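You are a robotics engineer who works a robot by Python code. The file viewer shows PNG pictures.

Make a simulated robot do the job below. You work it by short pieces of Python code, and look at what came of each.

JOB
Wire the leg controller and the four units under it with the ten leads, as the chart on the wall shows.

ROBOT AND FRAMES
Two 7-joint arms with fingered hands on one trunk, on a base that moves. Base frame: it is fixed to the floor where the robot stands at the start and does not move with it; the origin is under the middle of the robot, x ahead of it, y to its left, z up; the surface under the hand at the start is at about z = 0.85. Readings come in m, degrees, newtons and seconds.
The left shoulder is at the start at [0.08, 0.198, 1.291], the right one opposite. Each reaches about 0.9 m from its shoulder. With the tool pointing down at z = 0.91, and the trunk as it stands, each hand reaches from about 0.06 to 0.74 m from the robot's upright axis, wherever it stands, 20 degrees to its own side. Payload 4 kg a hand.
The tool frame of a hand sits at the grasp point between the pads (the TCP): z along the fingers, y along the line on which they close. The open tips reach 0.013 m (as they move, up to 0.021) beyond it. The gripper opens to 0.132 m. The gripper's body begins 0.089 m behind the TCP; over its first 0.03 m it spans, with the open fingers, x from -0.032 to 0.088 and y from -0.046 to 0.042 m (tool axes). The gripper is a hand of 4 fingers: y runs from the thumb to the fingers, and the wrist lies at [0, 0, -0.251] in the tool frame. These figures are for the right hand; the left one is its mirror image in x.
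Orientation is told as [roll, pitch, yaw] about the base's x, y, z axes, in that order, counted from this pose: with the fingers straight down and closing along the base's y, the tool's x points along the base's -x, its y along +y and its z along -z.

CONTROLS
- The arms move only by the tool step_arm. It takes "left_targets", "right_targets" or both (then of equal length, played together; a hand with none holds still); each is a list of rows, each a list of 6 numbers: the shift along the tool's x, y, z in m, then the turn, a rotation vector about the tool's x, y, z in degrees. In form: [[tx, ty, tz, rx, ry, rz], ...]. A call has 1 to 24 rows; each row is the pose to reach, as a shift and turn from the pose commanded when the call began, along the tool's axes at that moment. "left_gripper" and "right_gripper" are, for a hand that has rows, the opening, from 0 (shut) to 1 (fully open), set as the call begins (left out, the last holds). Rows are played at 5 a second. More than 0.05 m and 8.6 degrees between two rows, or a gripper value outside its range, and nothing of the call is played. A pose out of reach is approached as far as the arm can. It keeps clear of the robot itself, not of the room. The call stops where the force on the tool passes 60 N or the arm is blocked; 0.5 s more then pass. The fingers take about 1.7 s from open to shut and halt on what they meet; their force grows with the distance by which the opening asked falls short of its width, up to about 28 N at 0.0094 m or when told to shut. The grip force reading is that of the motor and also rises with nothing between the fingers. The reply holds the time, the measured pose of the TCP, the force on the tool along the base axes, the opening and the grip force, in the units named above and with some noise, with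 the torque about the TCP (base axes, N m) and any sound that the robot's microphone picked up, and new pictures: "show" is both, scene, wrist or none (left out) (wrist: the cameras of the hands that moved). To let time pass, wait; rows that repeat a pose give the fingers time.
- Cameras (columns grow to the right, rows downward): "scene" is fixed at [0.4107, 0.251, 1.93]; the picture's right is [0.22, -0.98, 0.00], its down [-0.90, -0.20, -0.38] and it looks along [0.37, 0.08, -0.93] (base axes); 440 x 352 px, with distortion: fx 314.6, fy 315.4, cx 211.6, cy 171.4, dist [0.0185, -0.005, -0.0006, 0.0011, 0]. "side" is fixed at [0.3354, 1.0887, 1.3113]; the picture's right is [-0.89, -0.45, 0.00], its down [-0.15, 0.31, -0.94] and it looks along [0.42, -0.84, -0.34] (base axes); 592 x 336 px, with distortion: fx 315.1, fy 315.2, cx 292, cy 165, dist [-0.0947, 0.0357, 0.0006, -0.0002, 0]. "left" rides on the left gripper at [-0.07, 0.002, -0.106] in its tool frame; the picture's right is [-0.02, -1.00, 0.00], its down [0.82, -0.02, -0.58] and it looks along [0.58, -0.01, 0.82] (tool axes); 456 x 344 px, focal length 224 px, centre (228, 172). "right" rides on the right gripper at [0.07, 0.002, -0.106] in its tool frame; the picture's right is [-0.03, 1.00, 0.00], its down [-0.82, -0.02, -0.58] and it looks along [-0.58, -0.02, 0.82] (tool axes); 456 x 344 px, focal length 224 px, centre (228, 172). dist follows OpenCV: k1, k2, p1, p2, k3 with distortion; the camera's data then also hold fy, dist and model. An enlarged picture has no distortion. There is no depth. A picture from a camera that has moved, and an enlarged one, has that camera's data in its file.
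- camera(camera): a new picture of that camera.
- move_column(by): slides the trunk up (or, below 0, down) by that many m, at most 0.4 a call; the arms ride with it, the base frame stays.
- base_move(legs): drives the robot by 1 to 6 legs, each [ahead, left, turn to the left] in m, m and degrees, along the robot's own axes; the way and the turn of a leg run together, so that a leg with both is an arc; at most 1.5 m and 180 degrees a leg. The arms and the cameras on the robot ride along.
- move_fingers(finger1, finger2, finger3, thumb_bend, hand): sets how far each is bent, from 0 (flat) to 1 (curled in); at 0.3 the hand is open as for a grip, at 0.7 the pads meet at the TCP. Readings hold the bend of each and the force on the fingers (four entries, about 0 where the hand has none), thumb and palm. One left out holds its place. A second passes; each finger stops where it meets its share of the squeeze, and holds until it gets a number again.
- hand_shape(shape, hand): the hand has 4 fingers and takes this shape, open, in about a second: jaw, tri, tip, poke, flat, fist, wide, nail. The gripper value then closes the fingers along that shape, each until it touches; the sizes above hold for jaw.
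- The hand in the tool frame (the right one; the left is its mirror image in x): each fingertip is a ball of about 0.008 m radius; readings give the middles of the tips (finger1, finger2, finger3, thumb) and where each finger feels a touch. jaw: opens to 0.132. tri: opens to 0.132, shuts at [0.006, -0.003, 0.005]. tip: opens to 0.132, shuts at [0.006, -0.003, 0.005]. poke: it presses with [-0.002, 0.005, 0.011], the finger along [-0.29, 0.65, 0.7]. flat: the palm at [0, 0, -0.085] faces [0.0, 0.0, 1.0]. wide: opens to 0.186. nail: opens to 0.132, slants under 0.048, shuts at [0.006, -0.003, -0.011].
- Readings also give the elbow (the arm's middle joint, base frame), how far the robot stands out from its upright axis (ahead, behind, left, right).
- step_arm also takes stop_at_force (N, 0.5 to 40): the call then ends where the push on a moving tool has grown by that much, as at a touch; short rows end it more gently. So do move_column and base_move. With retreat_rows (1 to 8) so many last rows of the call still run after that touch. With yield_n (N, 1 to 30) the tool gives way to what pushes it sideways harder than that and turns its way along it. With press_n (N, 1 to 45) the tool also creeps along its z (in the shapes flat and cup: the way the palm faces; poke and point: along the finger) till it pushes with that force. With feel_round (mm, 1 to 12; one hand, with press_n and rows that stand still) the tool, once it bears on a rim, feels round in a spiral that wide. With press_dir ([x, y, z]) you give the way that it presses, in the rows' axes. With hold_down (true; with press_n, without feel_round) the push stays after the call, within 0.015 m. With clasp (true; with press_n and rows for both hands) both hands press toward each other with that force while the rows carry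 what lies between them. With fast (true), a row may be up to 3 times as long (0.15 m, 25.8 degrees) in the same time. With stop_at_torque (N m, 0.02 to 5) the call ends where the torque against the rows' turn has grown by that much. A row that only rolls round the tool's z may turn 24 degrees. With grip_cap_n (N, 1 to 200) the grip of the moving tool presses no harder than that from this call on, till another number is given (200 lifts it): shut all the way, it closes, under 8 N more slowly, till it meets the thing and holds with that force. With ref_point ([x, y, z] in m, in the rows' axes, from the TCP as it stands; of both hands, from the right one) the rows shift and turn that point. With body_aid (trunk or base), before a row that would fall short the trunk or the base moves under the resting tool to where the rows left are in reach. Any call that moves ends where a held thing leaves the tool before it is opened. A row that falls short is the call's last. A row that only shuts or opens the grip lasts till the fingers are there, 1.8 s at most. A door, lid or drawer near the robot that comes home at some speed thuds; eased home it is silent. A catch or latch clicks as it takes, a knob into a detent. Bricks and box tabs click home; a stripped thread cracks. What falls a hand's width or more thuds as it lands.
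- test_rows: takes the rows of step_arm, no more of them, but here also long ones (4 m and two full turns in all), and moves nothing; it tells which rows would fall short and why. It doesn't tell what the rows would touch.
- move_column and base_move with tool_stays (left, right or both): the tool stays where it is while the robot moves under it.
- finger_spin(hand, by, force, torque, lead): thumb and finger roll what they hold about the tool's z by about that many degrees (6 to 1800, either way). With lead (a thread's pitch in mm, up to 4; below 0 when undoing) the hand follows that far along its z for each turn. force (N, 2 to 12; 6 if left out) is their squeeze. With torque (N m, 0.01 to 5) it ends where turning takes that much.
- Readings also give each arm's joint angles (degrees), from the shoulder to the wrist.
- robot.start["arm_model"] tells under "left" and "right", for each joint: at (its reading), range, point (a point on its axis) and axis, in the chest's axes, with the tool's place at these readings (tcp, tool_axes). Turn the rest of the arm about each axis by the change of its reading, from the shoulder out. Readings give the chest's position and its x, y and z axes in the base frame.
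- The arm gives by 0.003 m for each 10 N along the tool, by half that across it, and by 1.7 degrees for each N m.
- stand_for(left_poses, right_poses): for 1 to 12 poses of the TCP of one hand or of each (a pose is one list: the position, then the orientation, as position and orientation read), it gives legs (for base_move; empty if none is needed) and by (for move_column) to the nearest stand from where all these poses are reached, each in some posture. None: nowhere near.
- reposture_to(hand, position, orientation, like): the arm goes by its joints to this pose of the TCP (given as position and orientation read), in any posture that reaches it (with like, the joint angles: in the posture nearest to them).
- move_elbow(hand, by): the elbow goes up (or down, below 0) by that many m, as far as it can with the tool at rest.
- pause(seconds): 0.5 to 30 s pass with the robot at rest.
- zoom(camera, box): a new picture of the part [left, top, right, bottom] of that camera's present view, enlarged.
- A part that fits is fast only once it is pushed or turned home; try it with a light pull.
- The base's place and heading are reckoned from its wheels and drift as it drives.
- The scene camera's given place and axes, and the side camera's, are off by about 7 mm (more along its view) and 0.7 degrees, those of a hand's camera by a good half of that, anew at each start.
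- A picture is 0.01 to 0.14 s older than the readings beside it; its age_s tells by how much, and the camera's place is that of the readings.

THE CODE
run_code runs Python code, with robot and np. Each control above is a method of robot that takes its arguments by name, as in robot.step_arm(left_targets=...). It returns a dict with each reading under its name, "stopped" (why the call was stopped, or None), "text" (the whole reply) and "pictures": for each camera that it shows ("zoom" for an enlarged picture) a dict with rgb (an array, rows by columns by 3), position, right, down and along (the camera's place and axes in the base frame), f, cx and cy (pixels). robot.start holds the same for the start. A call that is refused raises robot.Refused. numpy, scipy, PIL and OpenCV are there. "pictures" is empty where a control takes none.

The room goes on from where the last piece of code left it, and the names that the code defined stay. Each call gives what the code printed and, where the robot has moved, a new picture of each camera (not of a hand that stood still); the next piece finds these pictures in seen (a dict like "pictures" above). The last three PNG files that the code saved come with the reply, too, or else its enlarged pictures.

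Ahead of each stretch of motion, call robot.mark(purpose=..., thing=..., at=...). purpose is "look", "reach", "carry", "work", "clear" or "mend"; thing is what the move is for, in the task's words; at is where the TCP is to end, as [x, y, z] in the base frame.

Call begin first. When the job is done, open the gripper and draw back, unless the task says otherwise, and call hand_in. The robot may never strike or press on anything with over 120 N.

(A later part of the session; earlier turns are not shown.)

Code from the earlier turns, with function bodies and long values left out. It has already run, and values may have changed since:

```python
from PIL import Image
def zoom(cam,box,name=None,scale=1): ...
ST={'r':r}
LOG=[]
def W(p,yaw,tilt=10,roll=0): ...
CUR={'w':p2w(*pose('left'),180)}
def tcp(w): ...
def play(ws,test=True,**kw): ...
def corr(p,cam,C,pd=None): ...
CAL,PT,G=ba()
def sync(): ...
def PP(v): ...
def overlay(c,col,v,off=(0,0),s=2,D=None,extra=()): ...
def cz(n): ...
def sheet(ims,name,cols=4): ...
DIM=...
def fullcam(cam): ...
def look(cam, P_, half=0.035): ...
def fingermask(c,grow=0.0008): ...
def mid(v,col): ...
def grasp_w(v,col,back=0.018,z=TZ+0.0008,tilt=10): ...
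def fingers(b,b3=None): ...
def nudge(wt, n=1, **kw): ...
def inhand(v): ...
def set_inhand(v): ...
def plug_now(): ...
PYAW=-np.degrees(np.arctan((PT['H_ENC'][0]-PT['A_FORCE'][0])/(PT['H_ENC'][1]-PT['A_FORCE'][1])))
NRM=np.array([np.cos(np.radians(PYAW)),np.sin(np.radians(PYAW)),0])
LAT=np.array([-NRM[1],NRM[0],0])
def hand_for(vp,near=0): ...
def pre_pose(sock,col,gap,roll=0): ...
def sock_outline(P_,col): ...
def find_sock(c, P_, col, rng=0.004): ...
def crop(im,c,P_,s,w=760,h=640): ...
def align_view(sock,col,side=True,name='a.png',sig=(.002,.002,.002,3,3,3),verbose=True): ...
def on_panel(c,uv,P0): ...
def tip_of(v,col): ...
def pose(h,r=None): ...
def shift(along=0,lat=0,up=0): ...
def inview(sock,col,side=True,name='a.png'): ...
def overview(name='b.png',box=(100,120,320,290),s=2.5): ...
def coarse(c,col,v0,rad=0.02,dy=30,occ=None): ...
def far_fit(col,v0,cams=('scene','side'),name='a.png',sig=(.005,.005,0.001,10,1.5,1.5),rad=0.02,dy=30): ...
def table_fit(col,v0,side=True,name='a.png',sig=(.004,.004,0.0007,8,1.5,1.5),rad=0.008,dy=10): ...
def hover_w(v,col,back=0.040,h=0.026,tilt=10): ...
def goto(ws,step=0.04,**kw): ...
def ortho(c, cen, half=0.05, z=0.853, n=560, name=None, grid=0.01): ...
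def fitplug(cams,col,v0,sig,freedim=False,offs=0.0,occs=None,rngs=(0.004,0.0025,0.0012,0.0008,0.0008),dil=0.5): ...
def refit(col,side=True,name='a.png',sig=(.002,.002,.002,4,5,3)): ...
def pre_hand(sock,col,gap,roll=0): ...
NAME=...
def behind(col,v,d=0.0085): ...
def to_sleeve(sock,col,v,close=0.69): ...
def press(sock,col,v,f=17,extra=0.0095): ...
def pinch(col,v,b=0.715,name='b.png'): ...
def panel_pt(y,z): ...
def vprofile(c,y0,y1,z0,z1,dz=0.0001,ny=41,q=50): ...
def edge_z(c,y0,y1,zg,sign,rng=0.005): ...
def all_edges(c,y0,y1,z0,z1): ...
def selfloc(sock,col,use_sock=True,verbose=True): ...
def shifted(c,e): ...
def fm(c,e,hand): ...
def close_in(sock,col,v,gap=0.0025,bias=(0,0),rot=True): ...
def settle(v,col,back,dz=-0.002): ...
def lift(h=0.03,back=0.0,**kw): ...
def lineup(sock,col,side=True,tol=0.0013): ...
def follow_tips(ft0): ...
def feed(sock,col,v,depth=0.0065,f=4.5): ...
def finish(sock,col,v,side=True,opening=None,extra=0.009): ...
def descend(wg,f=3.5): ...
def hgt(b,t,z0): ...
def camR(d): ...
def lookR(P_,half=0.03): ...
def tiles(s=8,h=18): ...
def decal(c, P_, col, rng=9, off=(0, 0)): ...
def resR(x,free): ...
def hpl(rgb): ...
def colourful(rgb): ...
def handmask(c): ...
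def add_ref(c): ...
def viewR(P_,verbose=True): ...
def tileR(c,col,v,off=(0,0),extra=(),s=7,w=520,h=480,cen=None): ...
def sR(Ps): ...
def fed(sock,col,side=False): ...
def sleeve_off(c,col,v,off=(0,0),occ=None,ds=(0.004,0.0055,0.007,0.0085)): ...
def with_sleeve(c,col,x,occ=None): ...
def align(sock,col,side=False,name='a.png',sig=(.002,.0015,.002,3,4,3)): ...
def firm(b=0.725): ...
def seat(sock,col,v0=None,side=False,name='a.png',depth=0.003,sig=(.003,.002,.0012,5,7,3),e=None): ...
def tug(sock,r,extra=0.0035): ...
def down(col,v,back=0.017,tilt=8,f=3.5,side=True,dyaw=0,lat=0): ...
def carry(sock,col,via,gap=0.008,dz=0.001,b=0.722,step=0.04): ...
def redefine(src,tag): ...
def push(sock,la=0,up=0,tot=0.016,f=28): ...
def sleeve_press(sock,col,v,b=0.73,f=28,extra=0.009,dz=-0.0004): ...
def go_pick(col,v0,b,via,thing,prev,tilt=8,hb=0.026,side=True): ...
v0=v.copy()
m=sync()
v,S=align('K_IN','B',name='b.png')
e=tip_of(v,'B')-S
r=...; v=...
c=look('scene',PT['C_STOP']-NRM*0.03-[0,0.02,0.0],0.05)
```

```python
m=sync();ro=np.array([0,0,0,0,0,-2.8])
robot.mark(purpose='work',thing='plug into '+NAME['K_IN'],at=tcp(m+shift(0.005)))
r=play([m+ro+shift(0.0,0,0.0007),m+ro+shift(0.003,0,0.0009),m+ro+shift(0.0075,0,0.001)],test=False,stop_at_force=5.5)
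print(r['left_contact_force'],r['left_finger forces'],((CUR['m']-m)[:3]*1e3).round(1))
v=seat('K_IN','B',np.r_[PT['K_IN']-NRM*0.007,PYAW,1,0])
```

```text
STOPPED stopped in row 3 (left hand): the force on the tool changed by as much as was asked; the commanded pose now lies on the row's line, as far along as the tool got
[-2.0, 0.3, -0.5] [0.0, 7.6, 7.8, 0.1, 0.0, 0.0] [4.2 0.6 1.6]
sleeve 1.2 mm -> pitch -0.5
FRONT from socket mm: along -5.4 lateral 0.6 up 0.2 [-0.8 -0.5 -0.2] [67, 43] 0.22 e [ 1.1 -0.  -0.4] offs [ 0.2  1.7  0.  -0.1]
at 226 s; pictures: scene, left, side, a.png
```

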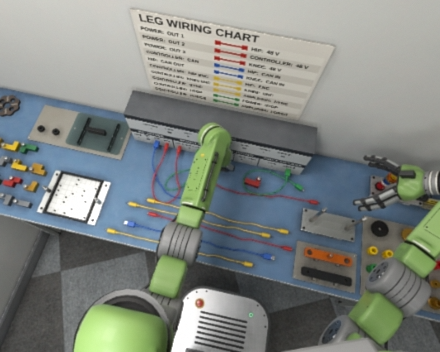

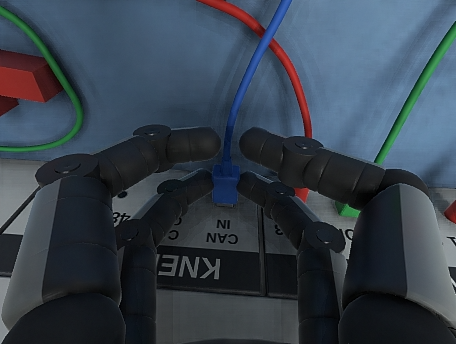

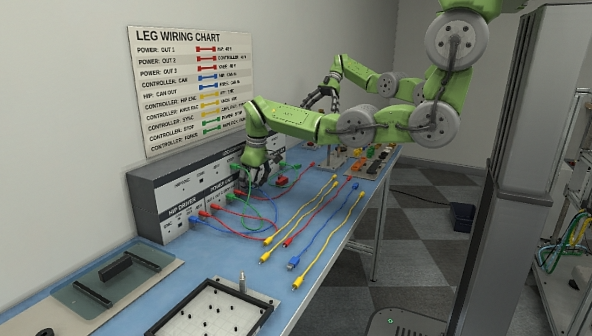

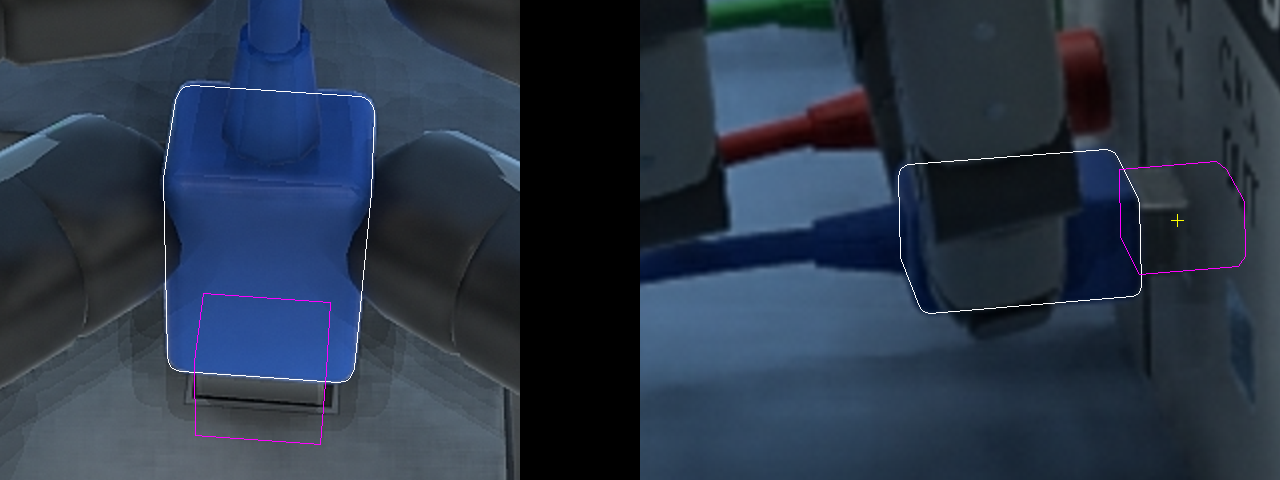

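```python
def sleeve_press(sock,col,v,b=0.73,f=28,extra=0.009,dz=-0.0004):
    e=CUR['e'];m=sync();X,R=PP(v);bp=behind(col,v,0.0080)
    gap=(PT[sock]-X)@NRM;mouth=X+R[:,0]*gap
    bp[2]=PT[sock][2]+0.75*(bp[2]-PT[sock][2])
    wt=m.copy();wt[:3]=bp+e+[0,0,dz]
    if abs(wt[5])<5: wt[5]=0
    robot.mark(purpose='work',thing='press plug home in '+NAME[sock],at=tcp(wt+shift(gap)))
    r=play([m+(wt-m)*0.5,wt],test=False)
    if r['stopped']:
        if 'held thing' not in r['stopped']: return None
        r=play([wt],test=False)
    if np.linalg.norm((CUR['m']-wt)[:3])>0.0035: print('not at the sleeve',(CUR['m']-wt)[:3]);return None
    r=fingers(b); ft=r['left_fingertips'];print('sleeve',r['left_finger forces'],r['left_contact_force'],ft[1:3],r.get('left_touch'))
    if min(r['left_finger forces'][1:3])<3 or not 0.0138<ft[1][1]-ft[2][1]<0.021: print('WEAK hold on sleeve'); return None
    d=mouth-bp;la=d@LAT;up=PT[sock][2]-bp[2]-0.0005
    return push(sock,la,up,gap+0.001+extra,f)
def home(sock,col,v,**kw):
    r,v=finish(sock,col,v,**kw)
    if r is None or 'snap' not in r['text'] or (v[:3]-PT[sock])@NRM<-0.0015: print('NOT HOME');return False,r,v
    r=tug(sock,r,0.0025);v=seat(sock,col,np.r_[PT[sock]-NRM*0.0005,PYAW,1,0],name='a.png');return True,r,v
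ok,r,v=home('K_IN','B',v)
sc,s=overview('c.png',(100,120,340,290),2.5)
```

```text
sleeve 0.8 mm -> pitch -0.8
FRONT from socket mm: along -5.8 lateral -0.6 up 0.9 [-2.1 -0.8  0.6] [101, 47] 0.29 e [ 1.1 -0.  -1.2] offs [-0.3 -0.  -0.   0. ]
sleeve [0.0, 7.9, 7.1, 0.0, 0.1, 0.0] [-0.6, 0.0, 0.8] [[0.0182, 0.0079, 0.0038], [0.0181, -0.0091, 0.0038]] [None, [0.0207, 0.004, 0.0056], [0.0192, -0.0031, 0.0044], None]
t 230.5 stopped: None
   contact_force [-19.9, -1.1, -0.2]
   finger forces [0.0, 17.3, 10.9, 0.0, 0.0, 0.0]
   fingertips [[-0.0182, 0.0126, -0.0106], [0.0177, 0.0087, 0.0037], [0.0186, -0.0078, 0.0045], [-0.0181, -0.012, -0.0109]]
  >> heard: snap
moved [ 7.1 -1.2 -1.7] asked [15.8 -1.1  0.9]
no sleeve seen
FRONT from socket mm: along 0.2 lateral 1.0 up 0.0 [-0.8  0.7  0.4] [59, 82] 0.2 e [ 1.1 -0.  -1.2] offs [ 0.5  1.6  0.1 -0.1]
pull [4.0, -0.8, -0.2] [5.9, 5.4] []
no sleeve seen
FRONT from socket mm: along -0.4 lateral -1.3 up 0.9 [-0.7 -0.1  0.6] [62, 89] 0.17 e [ 1.1 -0.  -0. ] offs [-0.6 -0.5 -0.   0.1]
at 231 s; pictures: scene, left, side, b.png, a.png, c.png
```

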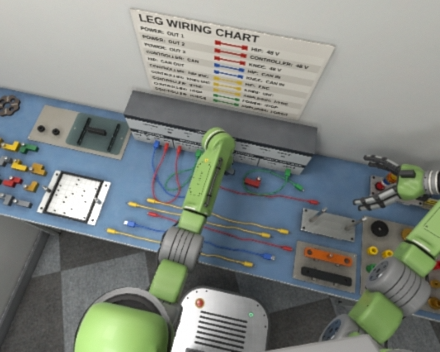

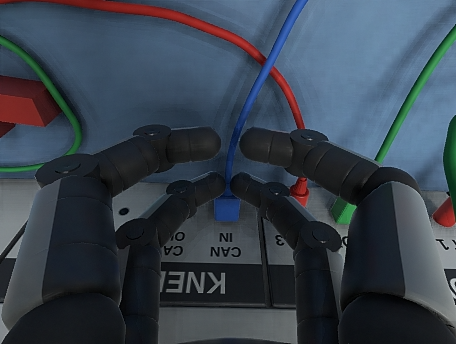

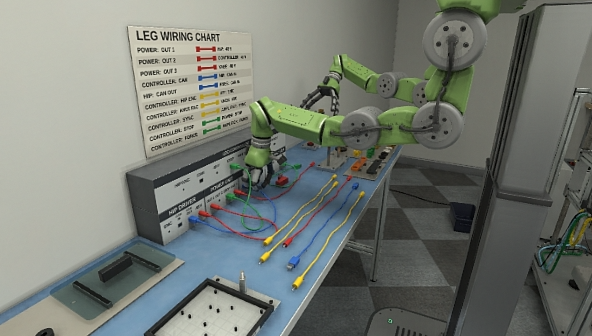

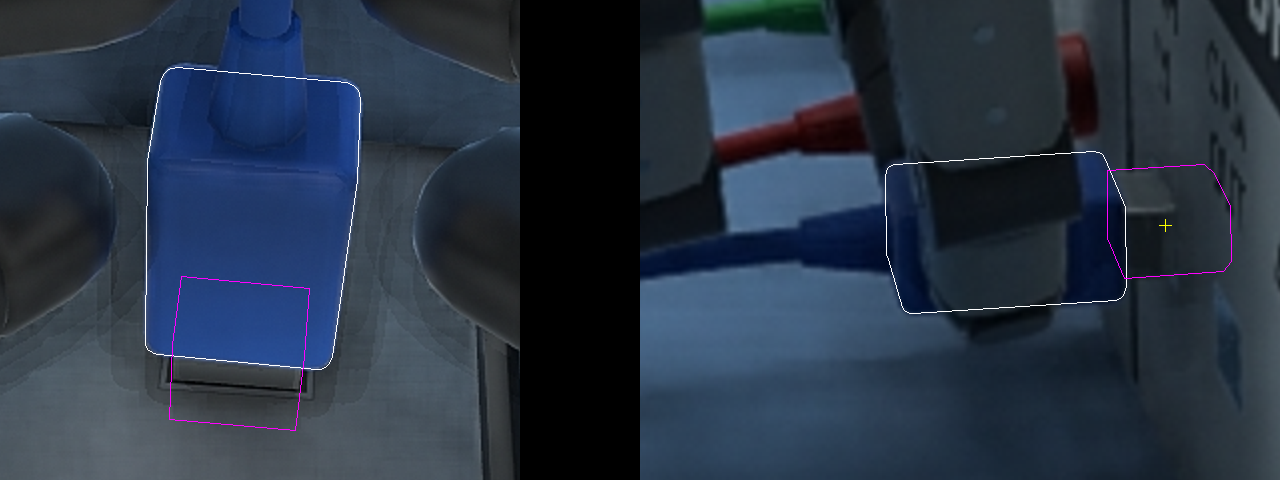

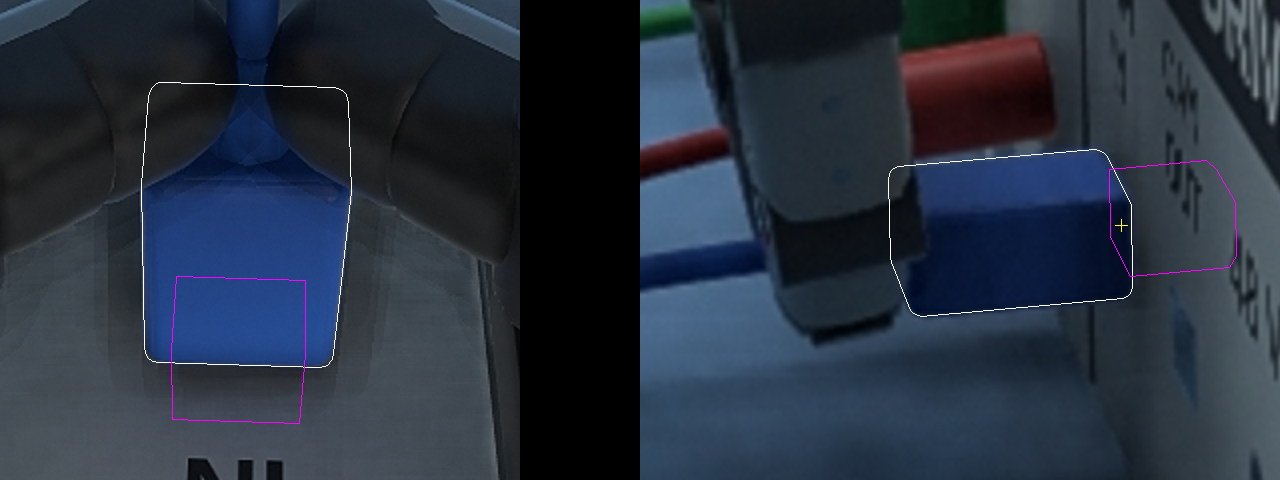

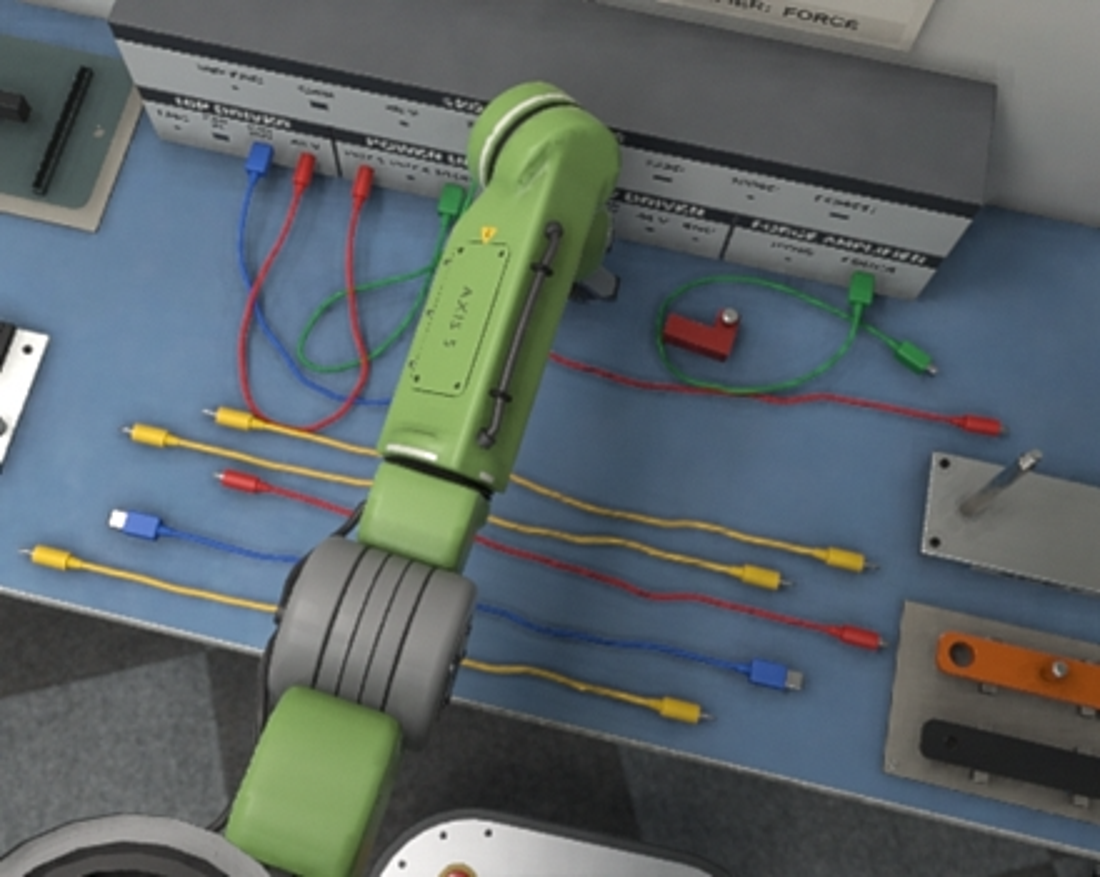

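```python
vR=far_fit('R',np.r_[0.81,-0.065,0.8572,-90,0,0],rad=0.015,dy=20)
p=zoom('scene',(235,160,345,248),'b.png',2.2);sc2=corr(p,'scene',CAL)
c=viewR(np.array([0.80,0.10,0.86]),False);Image.fromarray(c['rgb']).resize((912,688),Image.BICUBIC).rotate(180).save('c.png')
```

```text
plug [  0.8079  -0.0708   0.857  -88.8653   0.7283   0.0699] edges [101, 103] res 0.08 q 0.43
at 231 s; pictures: a.png, b.png, c.png
```

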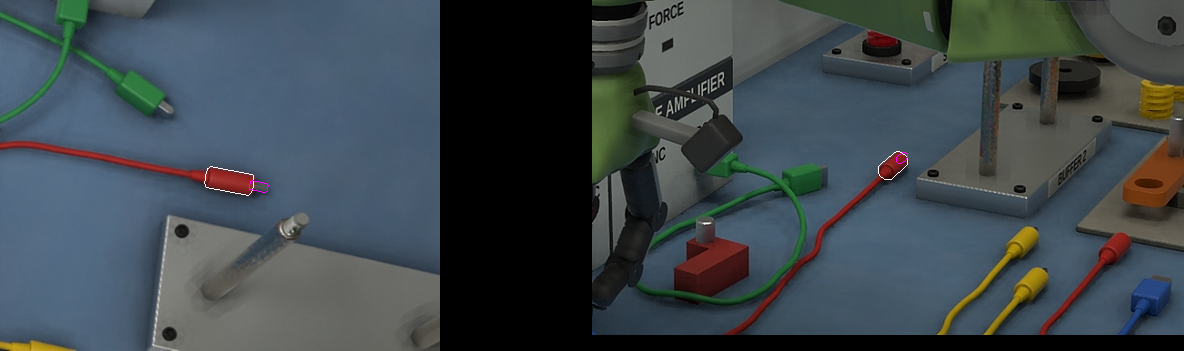

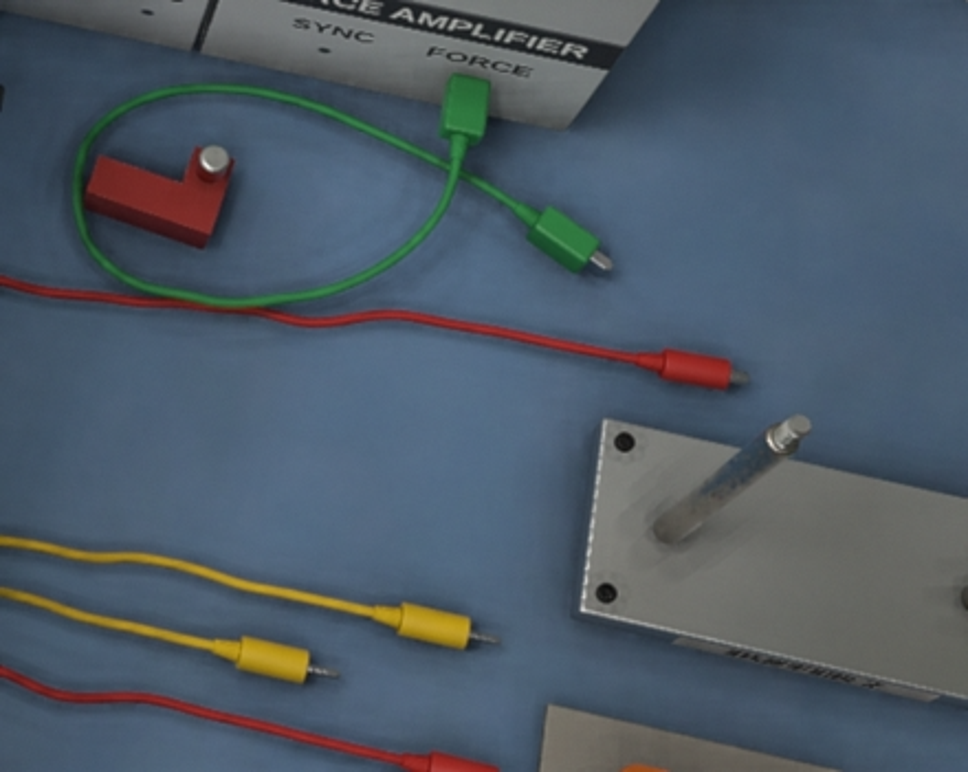

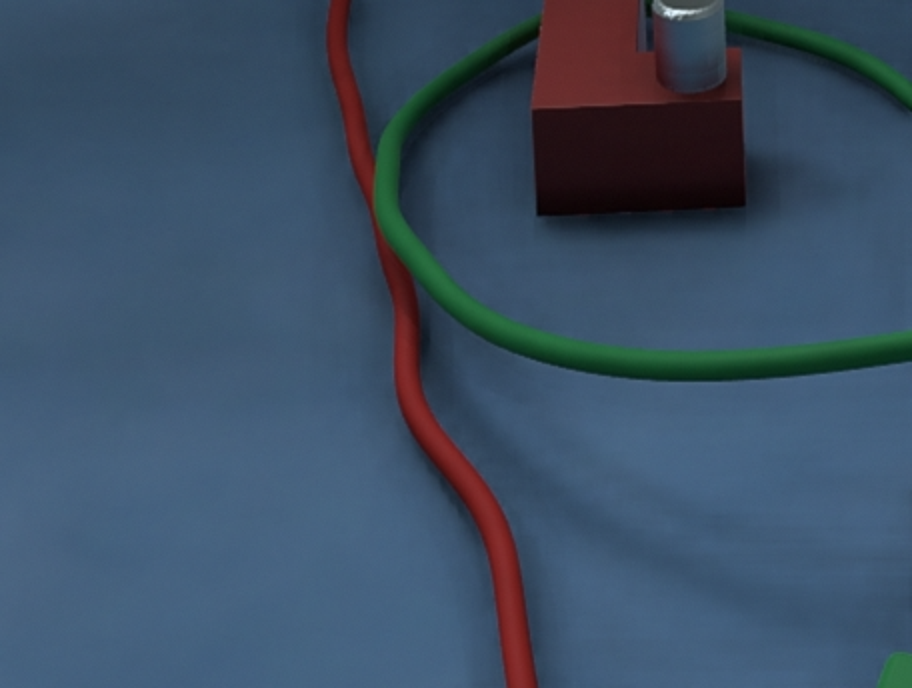

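```python
def go_pick(col,v0,b,via,thing,prev,tilt=8,hb=0.026,side=True,off=(0,0,0)):
    m=sync();robot.mark(purpose='clear',thing=prev,at=tcp(m+[-0.01,0,0.03,0,0,0]))
    fingers(*np.atleast_1d(b).tolist());m=sync();wh=hover_w(v0,col,back=hb,h=0.028,tilt=tilt);wh[:3]+=off
    robot.mark(purpose='reach',thing=thing,at=tcp(grasp_w(v0,col,tilt=tilt)))
    r=goto(via(m,wh)+[wh]);print(r['left_contact_force'],r['left_fingertips'][1:3])
    return table_fit(col,v0,side=side,rad=0.005,dy=5)
v=go_pick('R',vR,(0.655,0.635),lambda m,wh:[m+[-0.010,-0.004,0.04,0,0,0],W([0.82,0.19,0.945],-30,5),W([0.815,0.07,0.935],-80,3),wh+[0.001,0.03,0.018,0,0,0]],'red lead, plug for KNEE 48 V','blue plug in KNEE CAN IN',tilt=3,hb=0.034,off=(0.004,0,0))
c=look('side',np.array([0.77,-0.04,0.89]),0.06);Image.fromarray(c['rgb']).resize((1184,672),Image.BICUBIC).save('b.png')
```

```text
[0.1, 0.2, -0.1] [[0.0184, 0.0168, 0.0052], [0.0178, -0.0195, 0.0055]]
plug [  0.8085  -0.0715   0.8575 -88.3872   1.5188  -0.0186] edges [98, 104] res 0.17 offs [0.2 1.3]
at 236 s; pictures: scene, left, side, a.png, b.png
```

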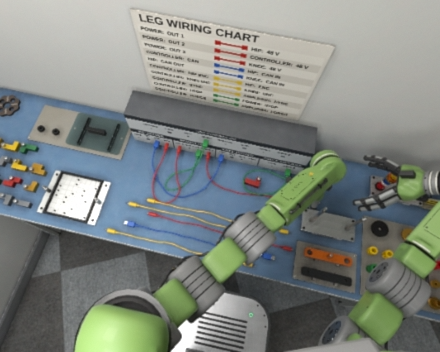

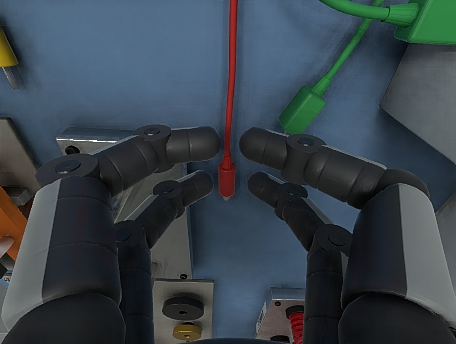

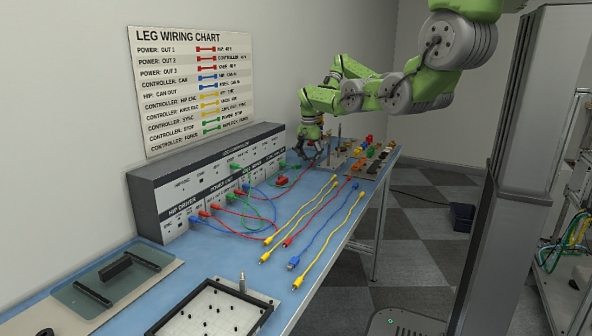

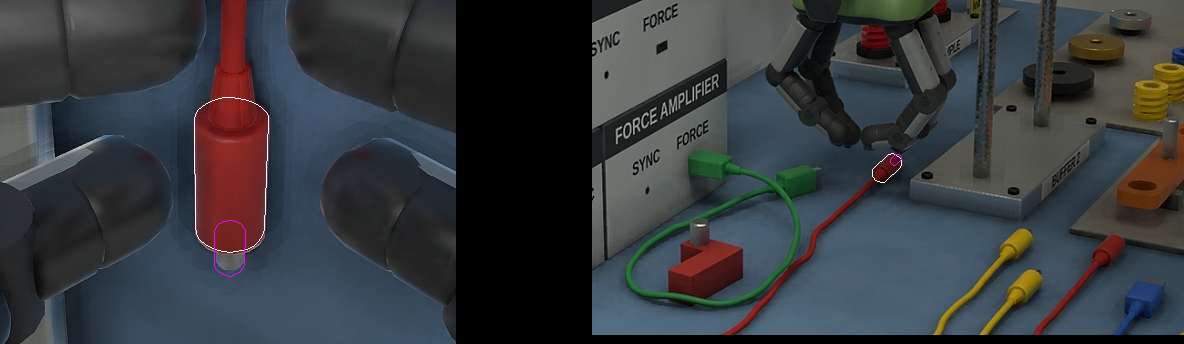

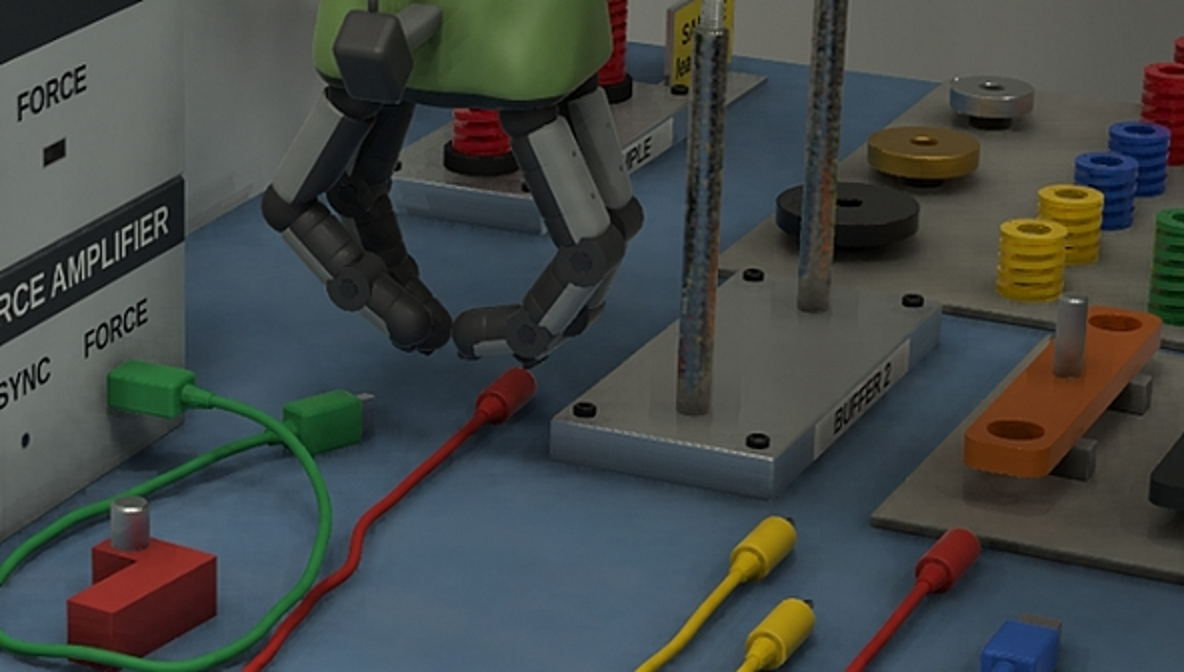

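```python
v,ok=down('R',v,0.0195,1.5,lat=0.001)
print(ST['r']['left_finger forces'],ST['r']['left_touch'])
```

```text
STOPPED stopped in row 5 (left hand): the force on the tool changed by as much as was asked; the commanded pose now lies on the row's line, as far along as the tool got
down at [  0.8149  -0.0538   0.8591 -88.494    1.4817  -0.0975] [-0.6, 0.0, 1.0] [0.1, 1.0, 0.0, 0.1, 0.0, 0.1] [None, [0.0132, 0.0155, 0.0143], None, None]
plug [  0.814   -0.0705   0.8575 -87.1146   2.4909  -0.0229] edges [88, 19] res 0.13 offs [ 1.4 -0.1]
inhand [16.6 -1.3 -1.6] 1.4
[0.1, 1.0, 0.0, 0.1, 0.0, 0.1] [None, [0.0132, 0.0155, 0.0143], None, None]
at 238 s; pictures: scene, left, side, a.png
```

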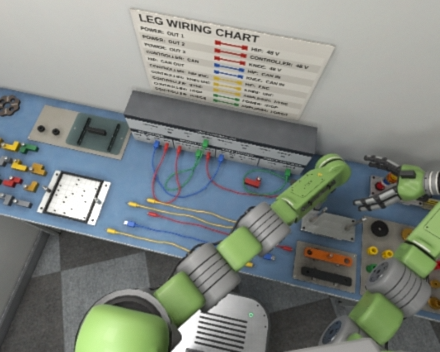

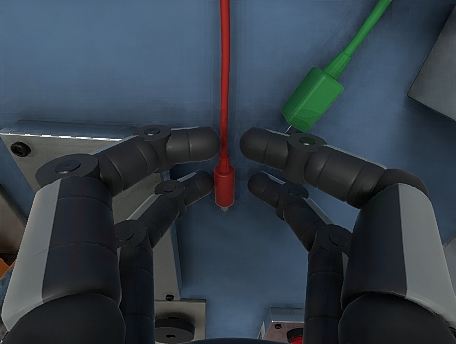

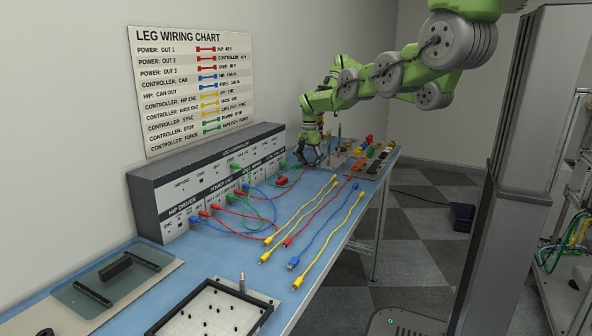

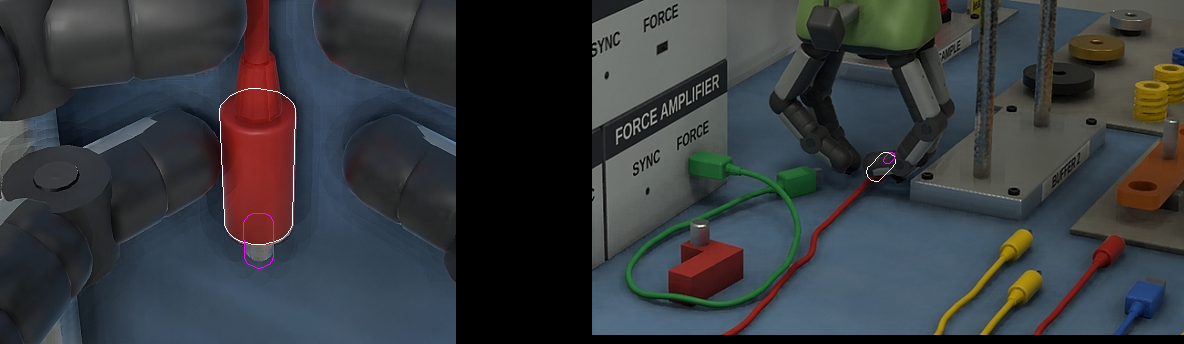

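```python
v=pinch('R',v,0.725);print(pre_hand('K_48','R',0.008))
```

```text
pinch [0.0, 7.3, 6.4, 0.0, 0.0, 0.0] [[0.0183, 0.0097, 0.0062], [0.0177, -0.0136, 0.0061]] [-0.7, 0.7, 1.9]
plug [  0.817   -0.0711   0.8581 -86.851    3.3294  -0.0166] edges [56, 18] res 0.19 offs [ 0.3 -0. ]
inhand (array([ 0.017 ,  0.002 , -0.0027]), np.float64(1.6390817612117985))
[ 0.8707  0.2219  0.8849 -2.5354 -1.8857 -0.    ]
at 239 s; pictures: scene, side, b.png
```

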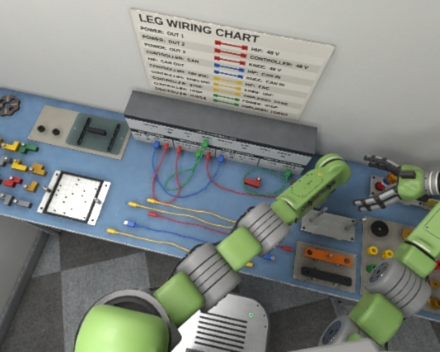

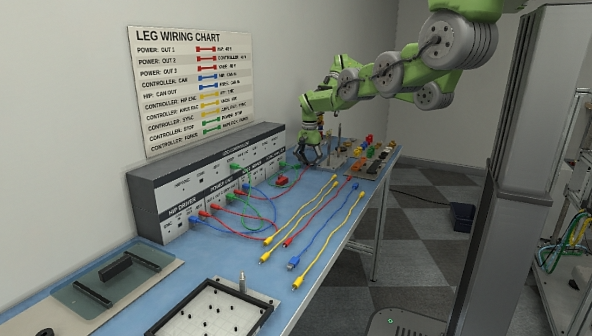

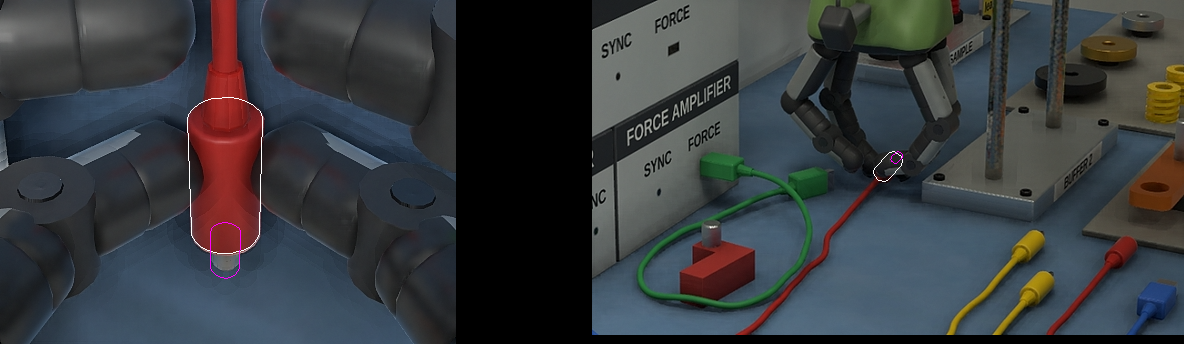

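```python
v0=v.copy();v0[4]=-2;set_inhand(v0)
m=sync()
v=carry('K_48','R',lambda wt:[m+[0.0,0.006,0.022,0,0,0],W([0.805,0.025,0.89],-85,2),W([0.755,0.09,0.905],-60,3),W([0.76,0.18,0.915],-25,3),W([0.82,0.222,0.90],wt[3],wt[4])],gap=0.008,dz=0.0,b=0.725)
```

```text
arrived [0.4, 0.4, 0.2] [0.0, 5.7, 5.5, 0.0, 0.0, 0.1] [[0.0183, 0.0097, 0.0062], [0.0177, -0.0136, 0.0061]] [ 0.8704  0.2219  0.8833 -2.5371  3.4459  0.    ]
selfloc [-0.17, -0.49, ('sock', np.float64(0.13))] area 1.1 e mm [ 1.2 -0.4 -0.8]
sleeve -1.0 mm -> pitch 3.2
angles [-1.7  3.2  0.1] moved in hand [ 1.7  0.3 -2.3] [-0.6  3.4 -0. ] [38, 36] 0.16 right off [ 0.1 -0.2] [ 0.12 -0.12]
TIP from socket mm: along -12.7 lateral 0.8 up 0.0
at 243 s; pictures: scene, left, side, a.png
```

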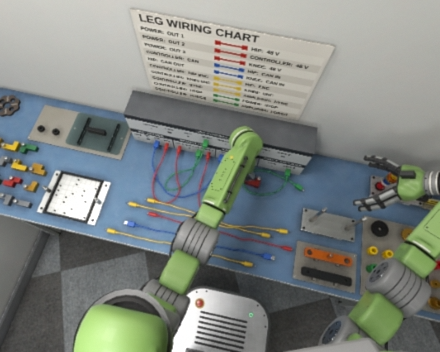

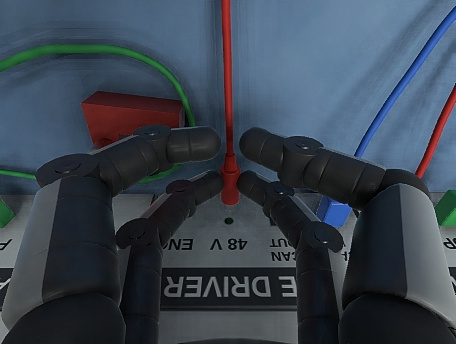

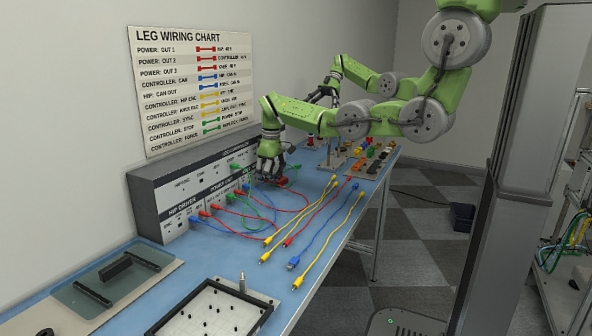

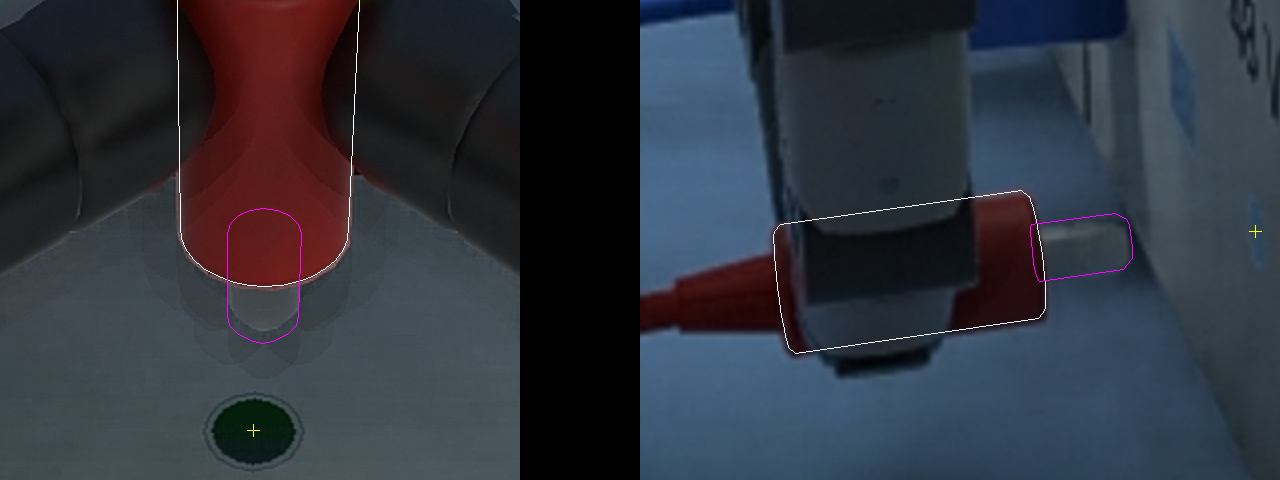

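```python
def with_sleeve(c,col,x,occ=None):
    so=sleeve_off(c,col,x[:6],x[11:13],occ);v=x[:6].copy()
    if len(so)>=2:
        o=so[:,1].mean()+(0.0004 if col=='R' else 0)
        L=DIM[col]['L']+so[:,0].mean()-0.005;dp=-0.85*np.degrees(o/L);v[4]+=dp;v[2]+=0.004*np.radians(dp);print('sleeve %.1f mm -> pitch %.1f'%(o*1e3,v[4]))
    else: print('no sleeve seen')
    return v
def align(sock,col,side=False,name='a.png',sig=(.002,.0015,.002,3,4,3)):
    e=selfloc(sock,col);v=plug_now();Ps=PT[sock];cen=(v[:3]+Ps)/2-NRM*0.004;sig=np.array(sig,float)
    if not DIM[col]['box']: sig[5]=0.01
    c0=look('left',cen,0.026);c1=viewR(Ps,False);cs=[shifted(c0,e),c1];occ=[fingermask(c0),fingermask(shifted(c1,-e),0.0015)]
    v[:3]-=e
    x,ne,me=fitplug(cs,col,v,sig,False,[2.0,0.05],occs=occ,rngs=(0.004,0.0025,0.0015,0.001,0.001))
    x[:6]=with_sleeve(c1,col,x)
    set_inhand(x[:6]+np.r_[e,0,0,0]);d=tip_of(x[:6],col)-Ps;CUR['e']=e;CUR['cs']=cs
    print('angles',x[3:6].round(1),'moved in hand',((x[:3]-v[:3])*1e3).round(1),(x[3:6]-v[3:]).round(1),ne,round(me,2),'offs',x[9:].round(1),CUR['dil'])
    print('TIP from socket mm: along %.1f lateral %.1f up %.1f'%(d@NRM*1e3,d@LAT*1e3,d[2]*1e3))
    sheet([crop(overlay(cs[0],col,x[:6],x[9:11],s=2,extra=[(Ps,'yellow')]),cs[0],v[:3],2,520,480),tileR(c1,col,x[:6],x[11:13],[(Ps,'yellow')],s=sR(Ps),w=640,cen=v[:3]-NRM*0.006)],name)
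    return x[:6],Ps
v,S=align('K_48','R',name='c.png')
r=close_in('K_48','R',v,0.0035)
v,S=align('K_48','R',name='b.png')
```

```text
selfloc [-0.17, -0.49, ('sock', np.float64(0.13))] area 1.1 e mm [ 1.2 -0.4 -0.8]
sleeve -0.1 mm -> pitch 2.2
angles [-1.2  2.2  0.1] moved in hand [-0.1 -0.  -0.2] [ 0.5 -1.   0. ] [39, 37] 0.14 offs [ 0.3  1.4  0.  -0. ] [ 0.05 -0.12]
TIP from socket mm: along -12.8 lateral 0.8 up -0.4
asked [ 9.3 -1.   0.4] [-0.4, 0.1, 0.3]
selfloc [-1.16, -1.61, ('sock', np.float64(-1.02))] area 1.14 e mm [ 1.   0.1 -1.8]
sleeve 1.3 mm -> pitch 2.8
angles [-1.1  2.8  0.2] moved in hand [-0.3 -0.   0.2] [ 0.1  0.2 -0. ] [50, 36] 0.36 offs [ 0.4  1.2  0.  -0. ] [ 0.63 -0.08]
TIP from socket mm: along -1.9 lateral 1.5 up -3.1
at 244 s; pictures: scene, left, side, c.png, b.png
```

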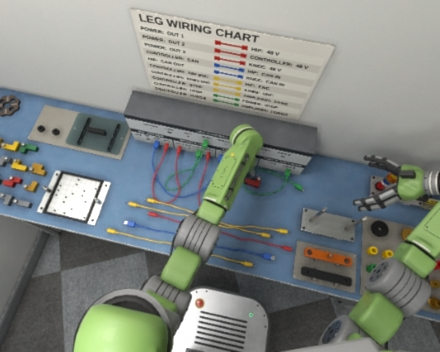

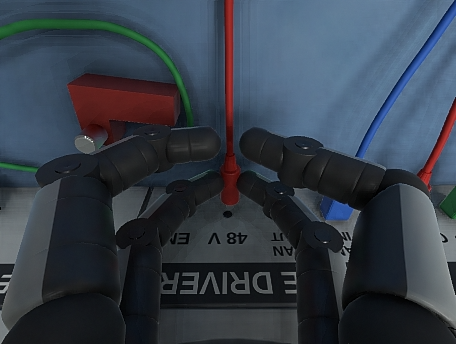

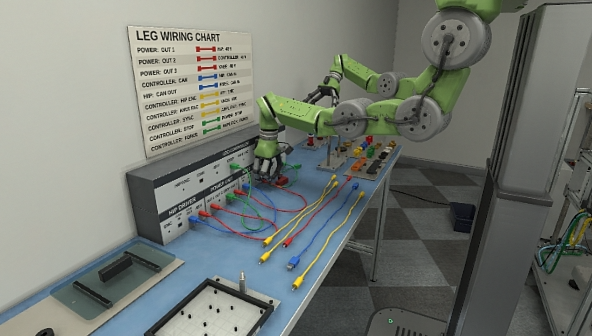

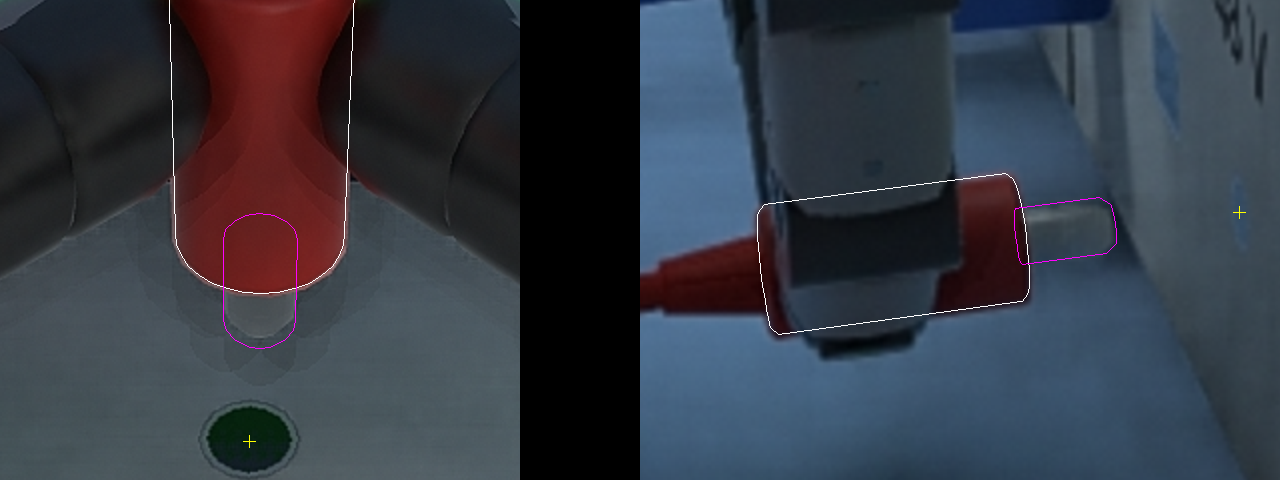

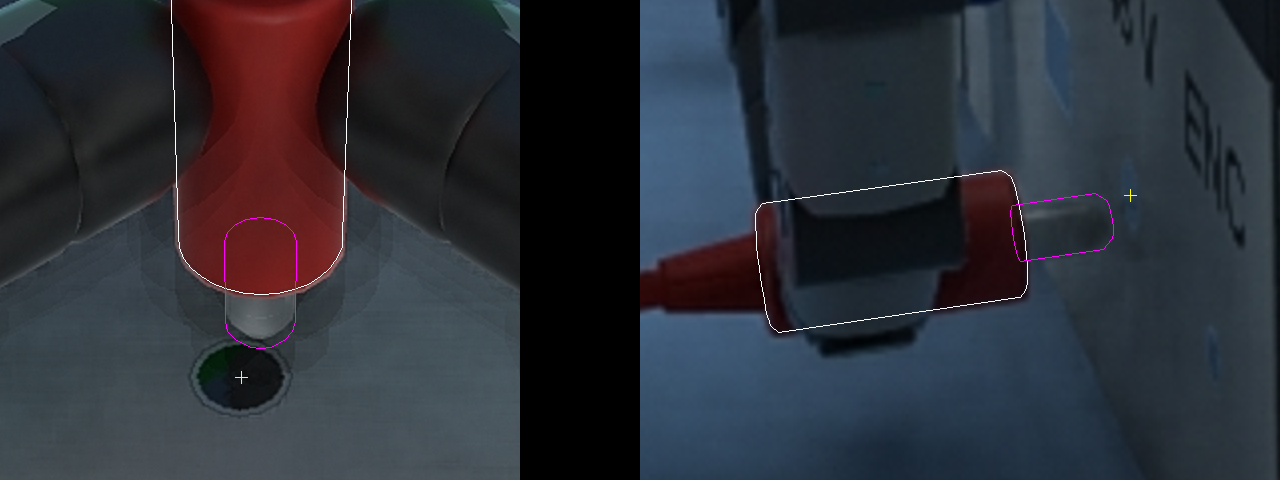

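```python
print(ST['r']['left_position'],ST['r']['chest position'] if 'chest position' in ST['r'] else [l for l in ST['r']['text'].split('\n') if 'chest p' in l],ST['r']['left_joint angles'])
for i in range(len(LOG)-24,len(LOG)):
    w,m_,t=LOG[i];pm=LOG[i-1][1]
    print(t,'at',m_[:3].round(3),'asked',((w-pm)[:3]*1e3).round(1),'err',((m_-w)[:3]*1e3).round(1),(m_-w)[3:].round(2))
```

```text
[0.8573, 0.2255, 0.8839] [0.2575, 0.1482, 1.335] [-14.0, 15.8, 52.6, 27.0, 35.8, -112.2, -42.5]
191.5 at [0.717 0.519 0.886] asked [-156.9   64.5   -0.1] err [-0.7 -0.2 -1.5] [ 0.27 -0.11  0.12]
193.8 at [0.72  0.527 0.859] asked [  3.9   8.5 -30.2] err [-0.4 -1.   3.1] [-0.31  0.28 -0.07]
197.8 at [0.872 0.543 0.885] asked [152.   14.3  25.7] err [-0.2  2.2 -0. ] [ 0.09  0.43 -0.33]
198.8 at [0.876 0.54  0.885] asked [ 4.9 -1.4  0.6] err [-1.5 -1.8 -0.2] [ 0.19 -0.06  0.03]
200.6 at [0.888 0.542 0.885] asked [13.1  1.   0.6] err [-0.8  1.  -1. ] [-0.15 -0.23  0.05]
202.6 at [0.888 0.54  0.884] asked [-15.   -1.4  -6.3] err [15.3 -0.1  6.1] [ 0.03 -0.01 -0.  ]
204.9 at [0.898 0.542 0.885] asked [16.   1.8  2.6] err [-5.9  0.5 -1.8] [-0.06 -0.5  -0.05]
205.4 at [0.898 0.543 0.886] asked [-1.1 -0.3  0.8] err [ 1.   0.8 -0.4] [-0.12  0.06 -0.05]
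207.4 at [0.874 0.542 0.881] asked [-23.4   0.7  -5.3] err [-0.6 -1.9  0.3] [-0.02  0.   -0.03]
209.7 at [0.878 0.544 0.879] asked [14.4 -0.8  1.8] err [-10.2   3.5  -3.3] [-0.04 -0.72 -0.12]
210.6 at [0.876 0.543 0.881] asked [-4.2 -3.3  3.7] err [ 2.2  1.7 -2. ] [ 0.1   0.11 -0.11]
215.2 at [0.711 0.176 0.883] asked [-167.3 -365.3    6.6] err [ 1.4 -1.1 -4.1] [-0.02 -0.11 -0.04]
217.7 at [0.708 0.171 0.86 ] asked [ -0.7  -7.5 -27.6] err [-1.9  1.8  4. ] [ 0.14 -0.06 -0.04]
221.6 at [0.856 0.299 0.886] asked [150.  128.6  25.9] err [-1.5  0.2  0.5] [0.02 0.16 0.39]
223.6 at [0.872 0.298 0.884] asked [14.6 -0.6 -1.7] err [ 1.  -0.7 -0.6] [-0.   -0.   -0.55]
225.0 at [0.879 0.298 0.884] asked [12.3 -0.2  1. ] err [-5.6  0.3 -0.6] [ 0.08 -0.03  0.04]
226.5 at [0.883 0.299 0.886] asked [ 7.5 -0.1  1. ] err [-3.3  0.7  0.6] [ 0.05 -0.1   0.  ]
228.2 at [0.867 0.298 0.883] asked [-14.7  -1.3  -5.4] err [-1.1  0.5  2.5] [-0.06  0.22 -0.2 ]
230.5 at [0.875 0.298 0.88 ] asked [16.5 -0.1 -0. ] err [-8.7 -0.1 -2.6] [-0.43 -0.73  0.14]
231.4 at [0.873 0.295 0.883] asked [-4.7  0.4  2.5] err [ 2.4 -2.9 -0.3] [-0.16  0.07  0.05]
235.9 at [ 0.808 -0.038  0.886] asked [ -61.3 -332.1    4.8] err [-3.5 -1.1 -1.8] [-0.08 -0.18 -0.07]
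238.3 at [ 0.815 -0.054  0.859] asked [  1.3 -14.1 -29.9] err [ 5.9 -1.8  3.3] [-0.11 -0.02 -0.1 ]
242.4 at [0.866 0.222 0.884] asked [ 55.5 275.7  24.2] err [-4.8  0.3  1. ] [-0.1  -0.38  0.1 ]
243.6 at [0.876 0.223 0.88 ] asked [ 8.9 -1.   0.4] err [ 1.7  1.9 -4.5] [0.01 0.3  0.1 ]
at 244 s; pictures: none, as the robot has not moved
```

```python
v2=v.copy();v2[2]+=0.0002;v2[:3]-=LAT*0.0003
r=close_in('K_48','R',v2,0.0022)
v,S=align('K_48','R',name='b.png')
```

```text
asked [-0.3 -1.2  2.9] [0.6, -0.1, -0.5]
selfloc [-0.11, -0.42, ('sock', np.float64(0.38))] area 0.98 e mm [ 1.4 -0.8 -0.9]
sleeve 2.2 mm -> pitch 3.1
angles [-1.1  3.1  0.2] moved in hand [ 0.7 -0.  -0.3] [-0.1  0.4 -0. ] [52, 34] 0.5 offs [ 0.3 -0.4 -0.  -0. ] [ 0.95 -0.02]
TIP from socket mm: along -1.9 lateral 0.2 up -0.9
at 244 s; pictures: scene, side, b.png
```

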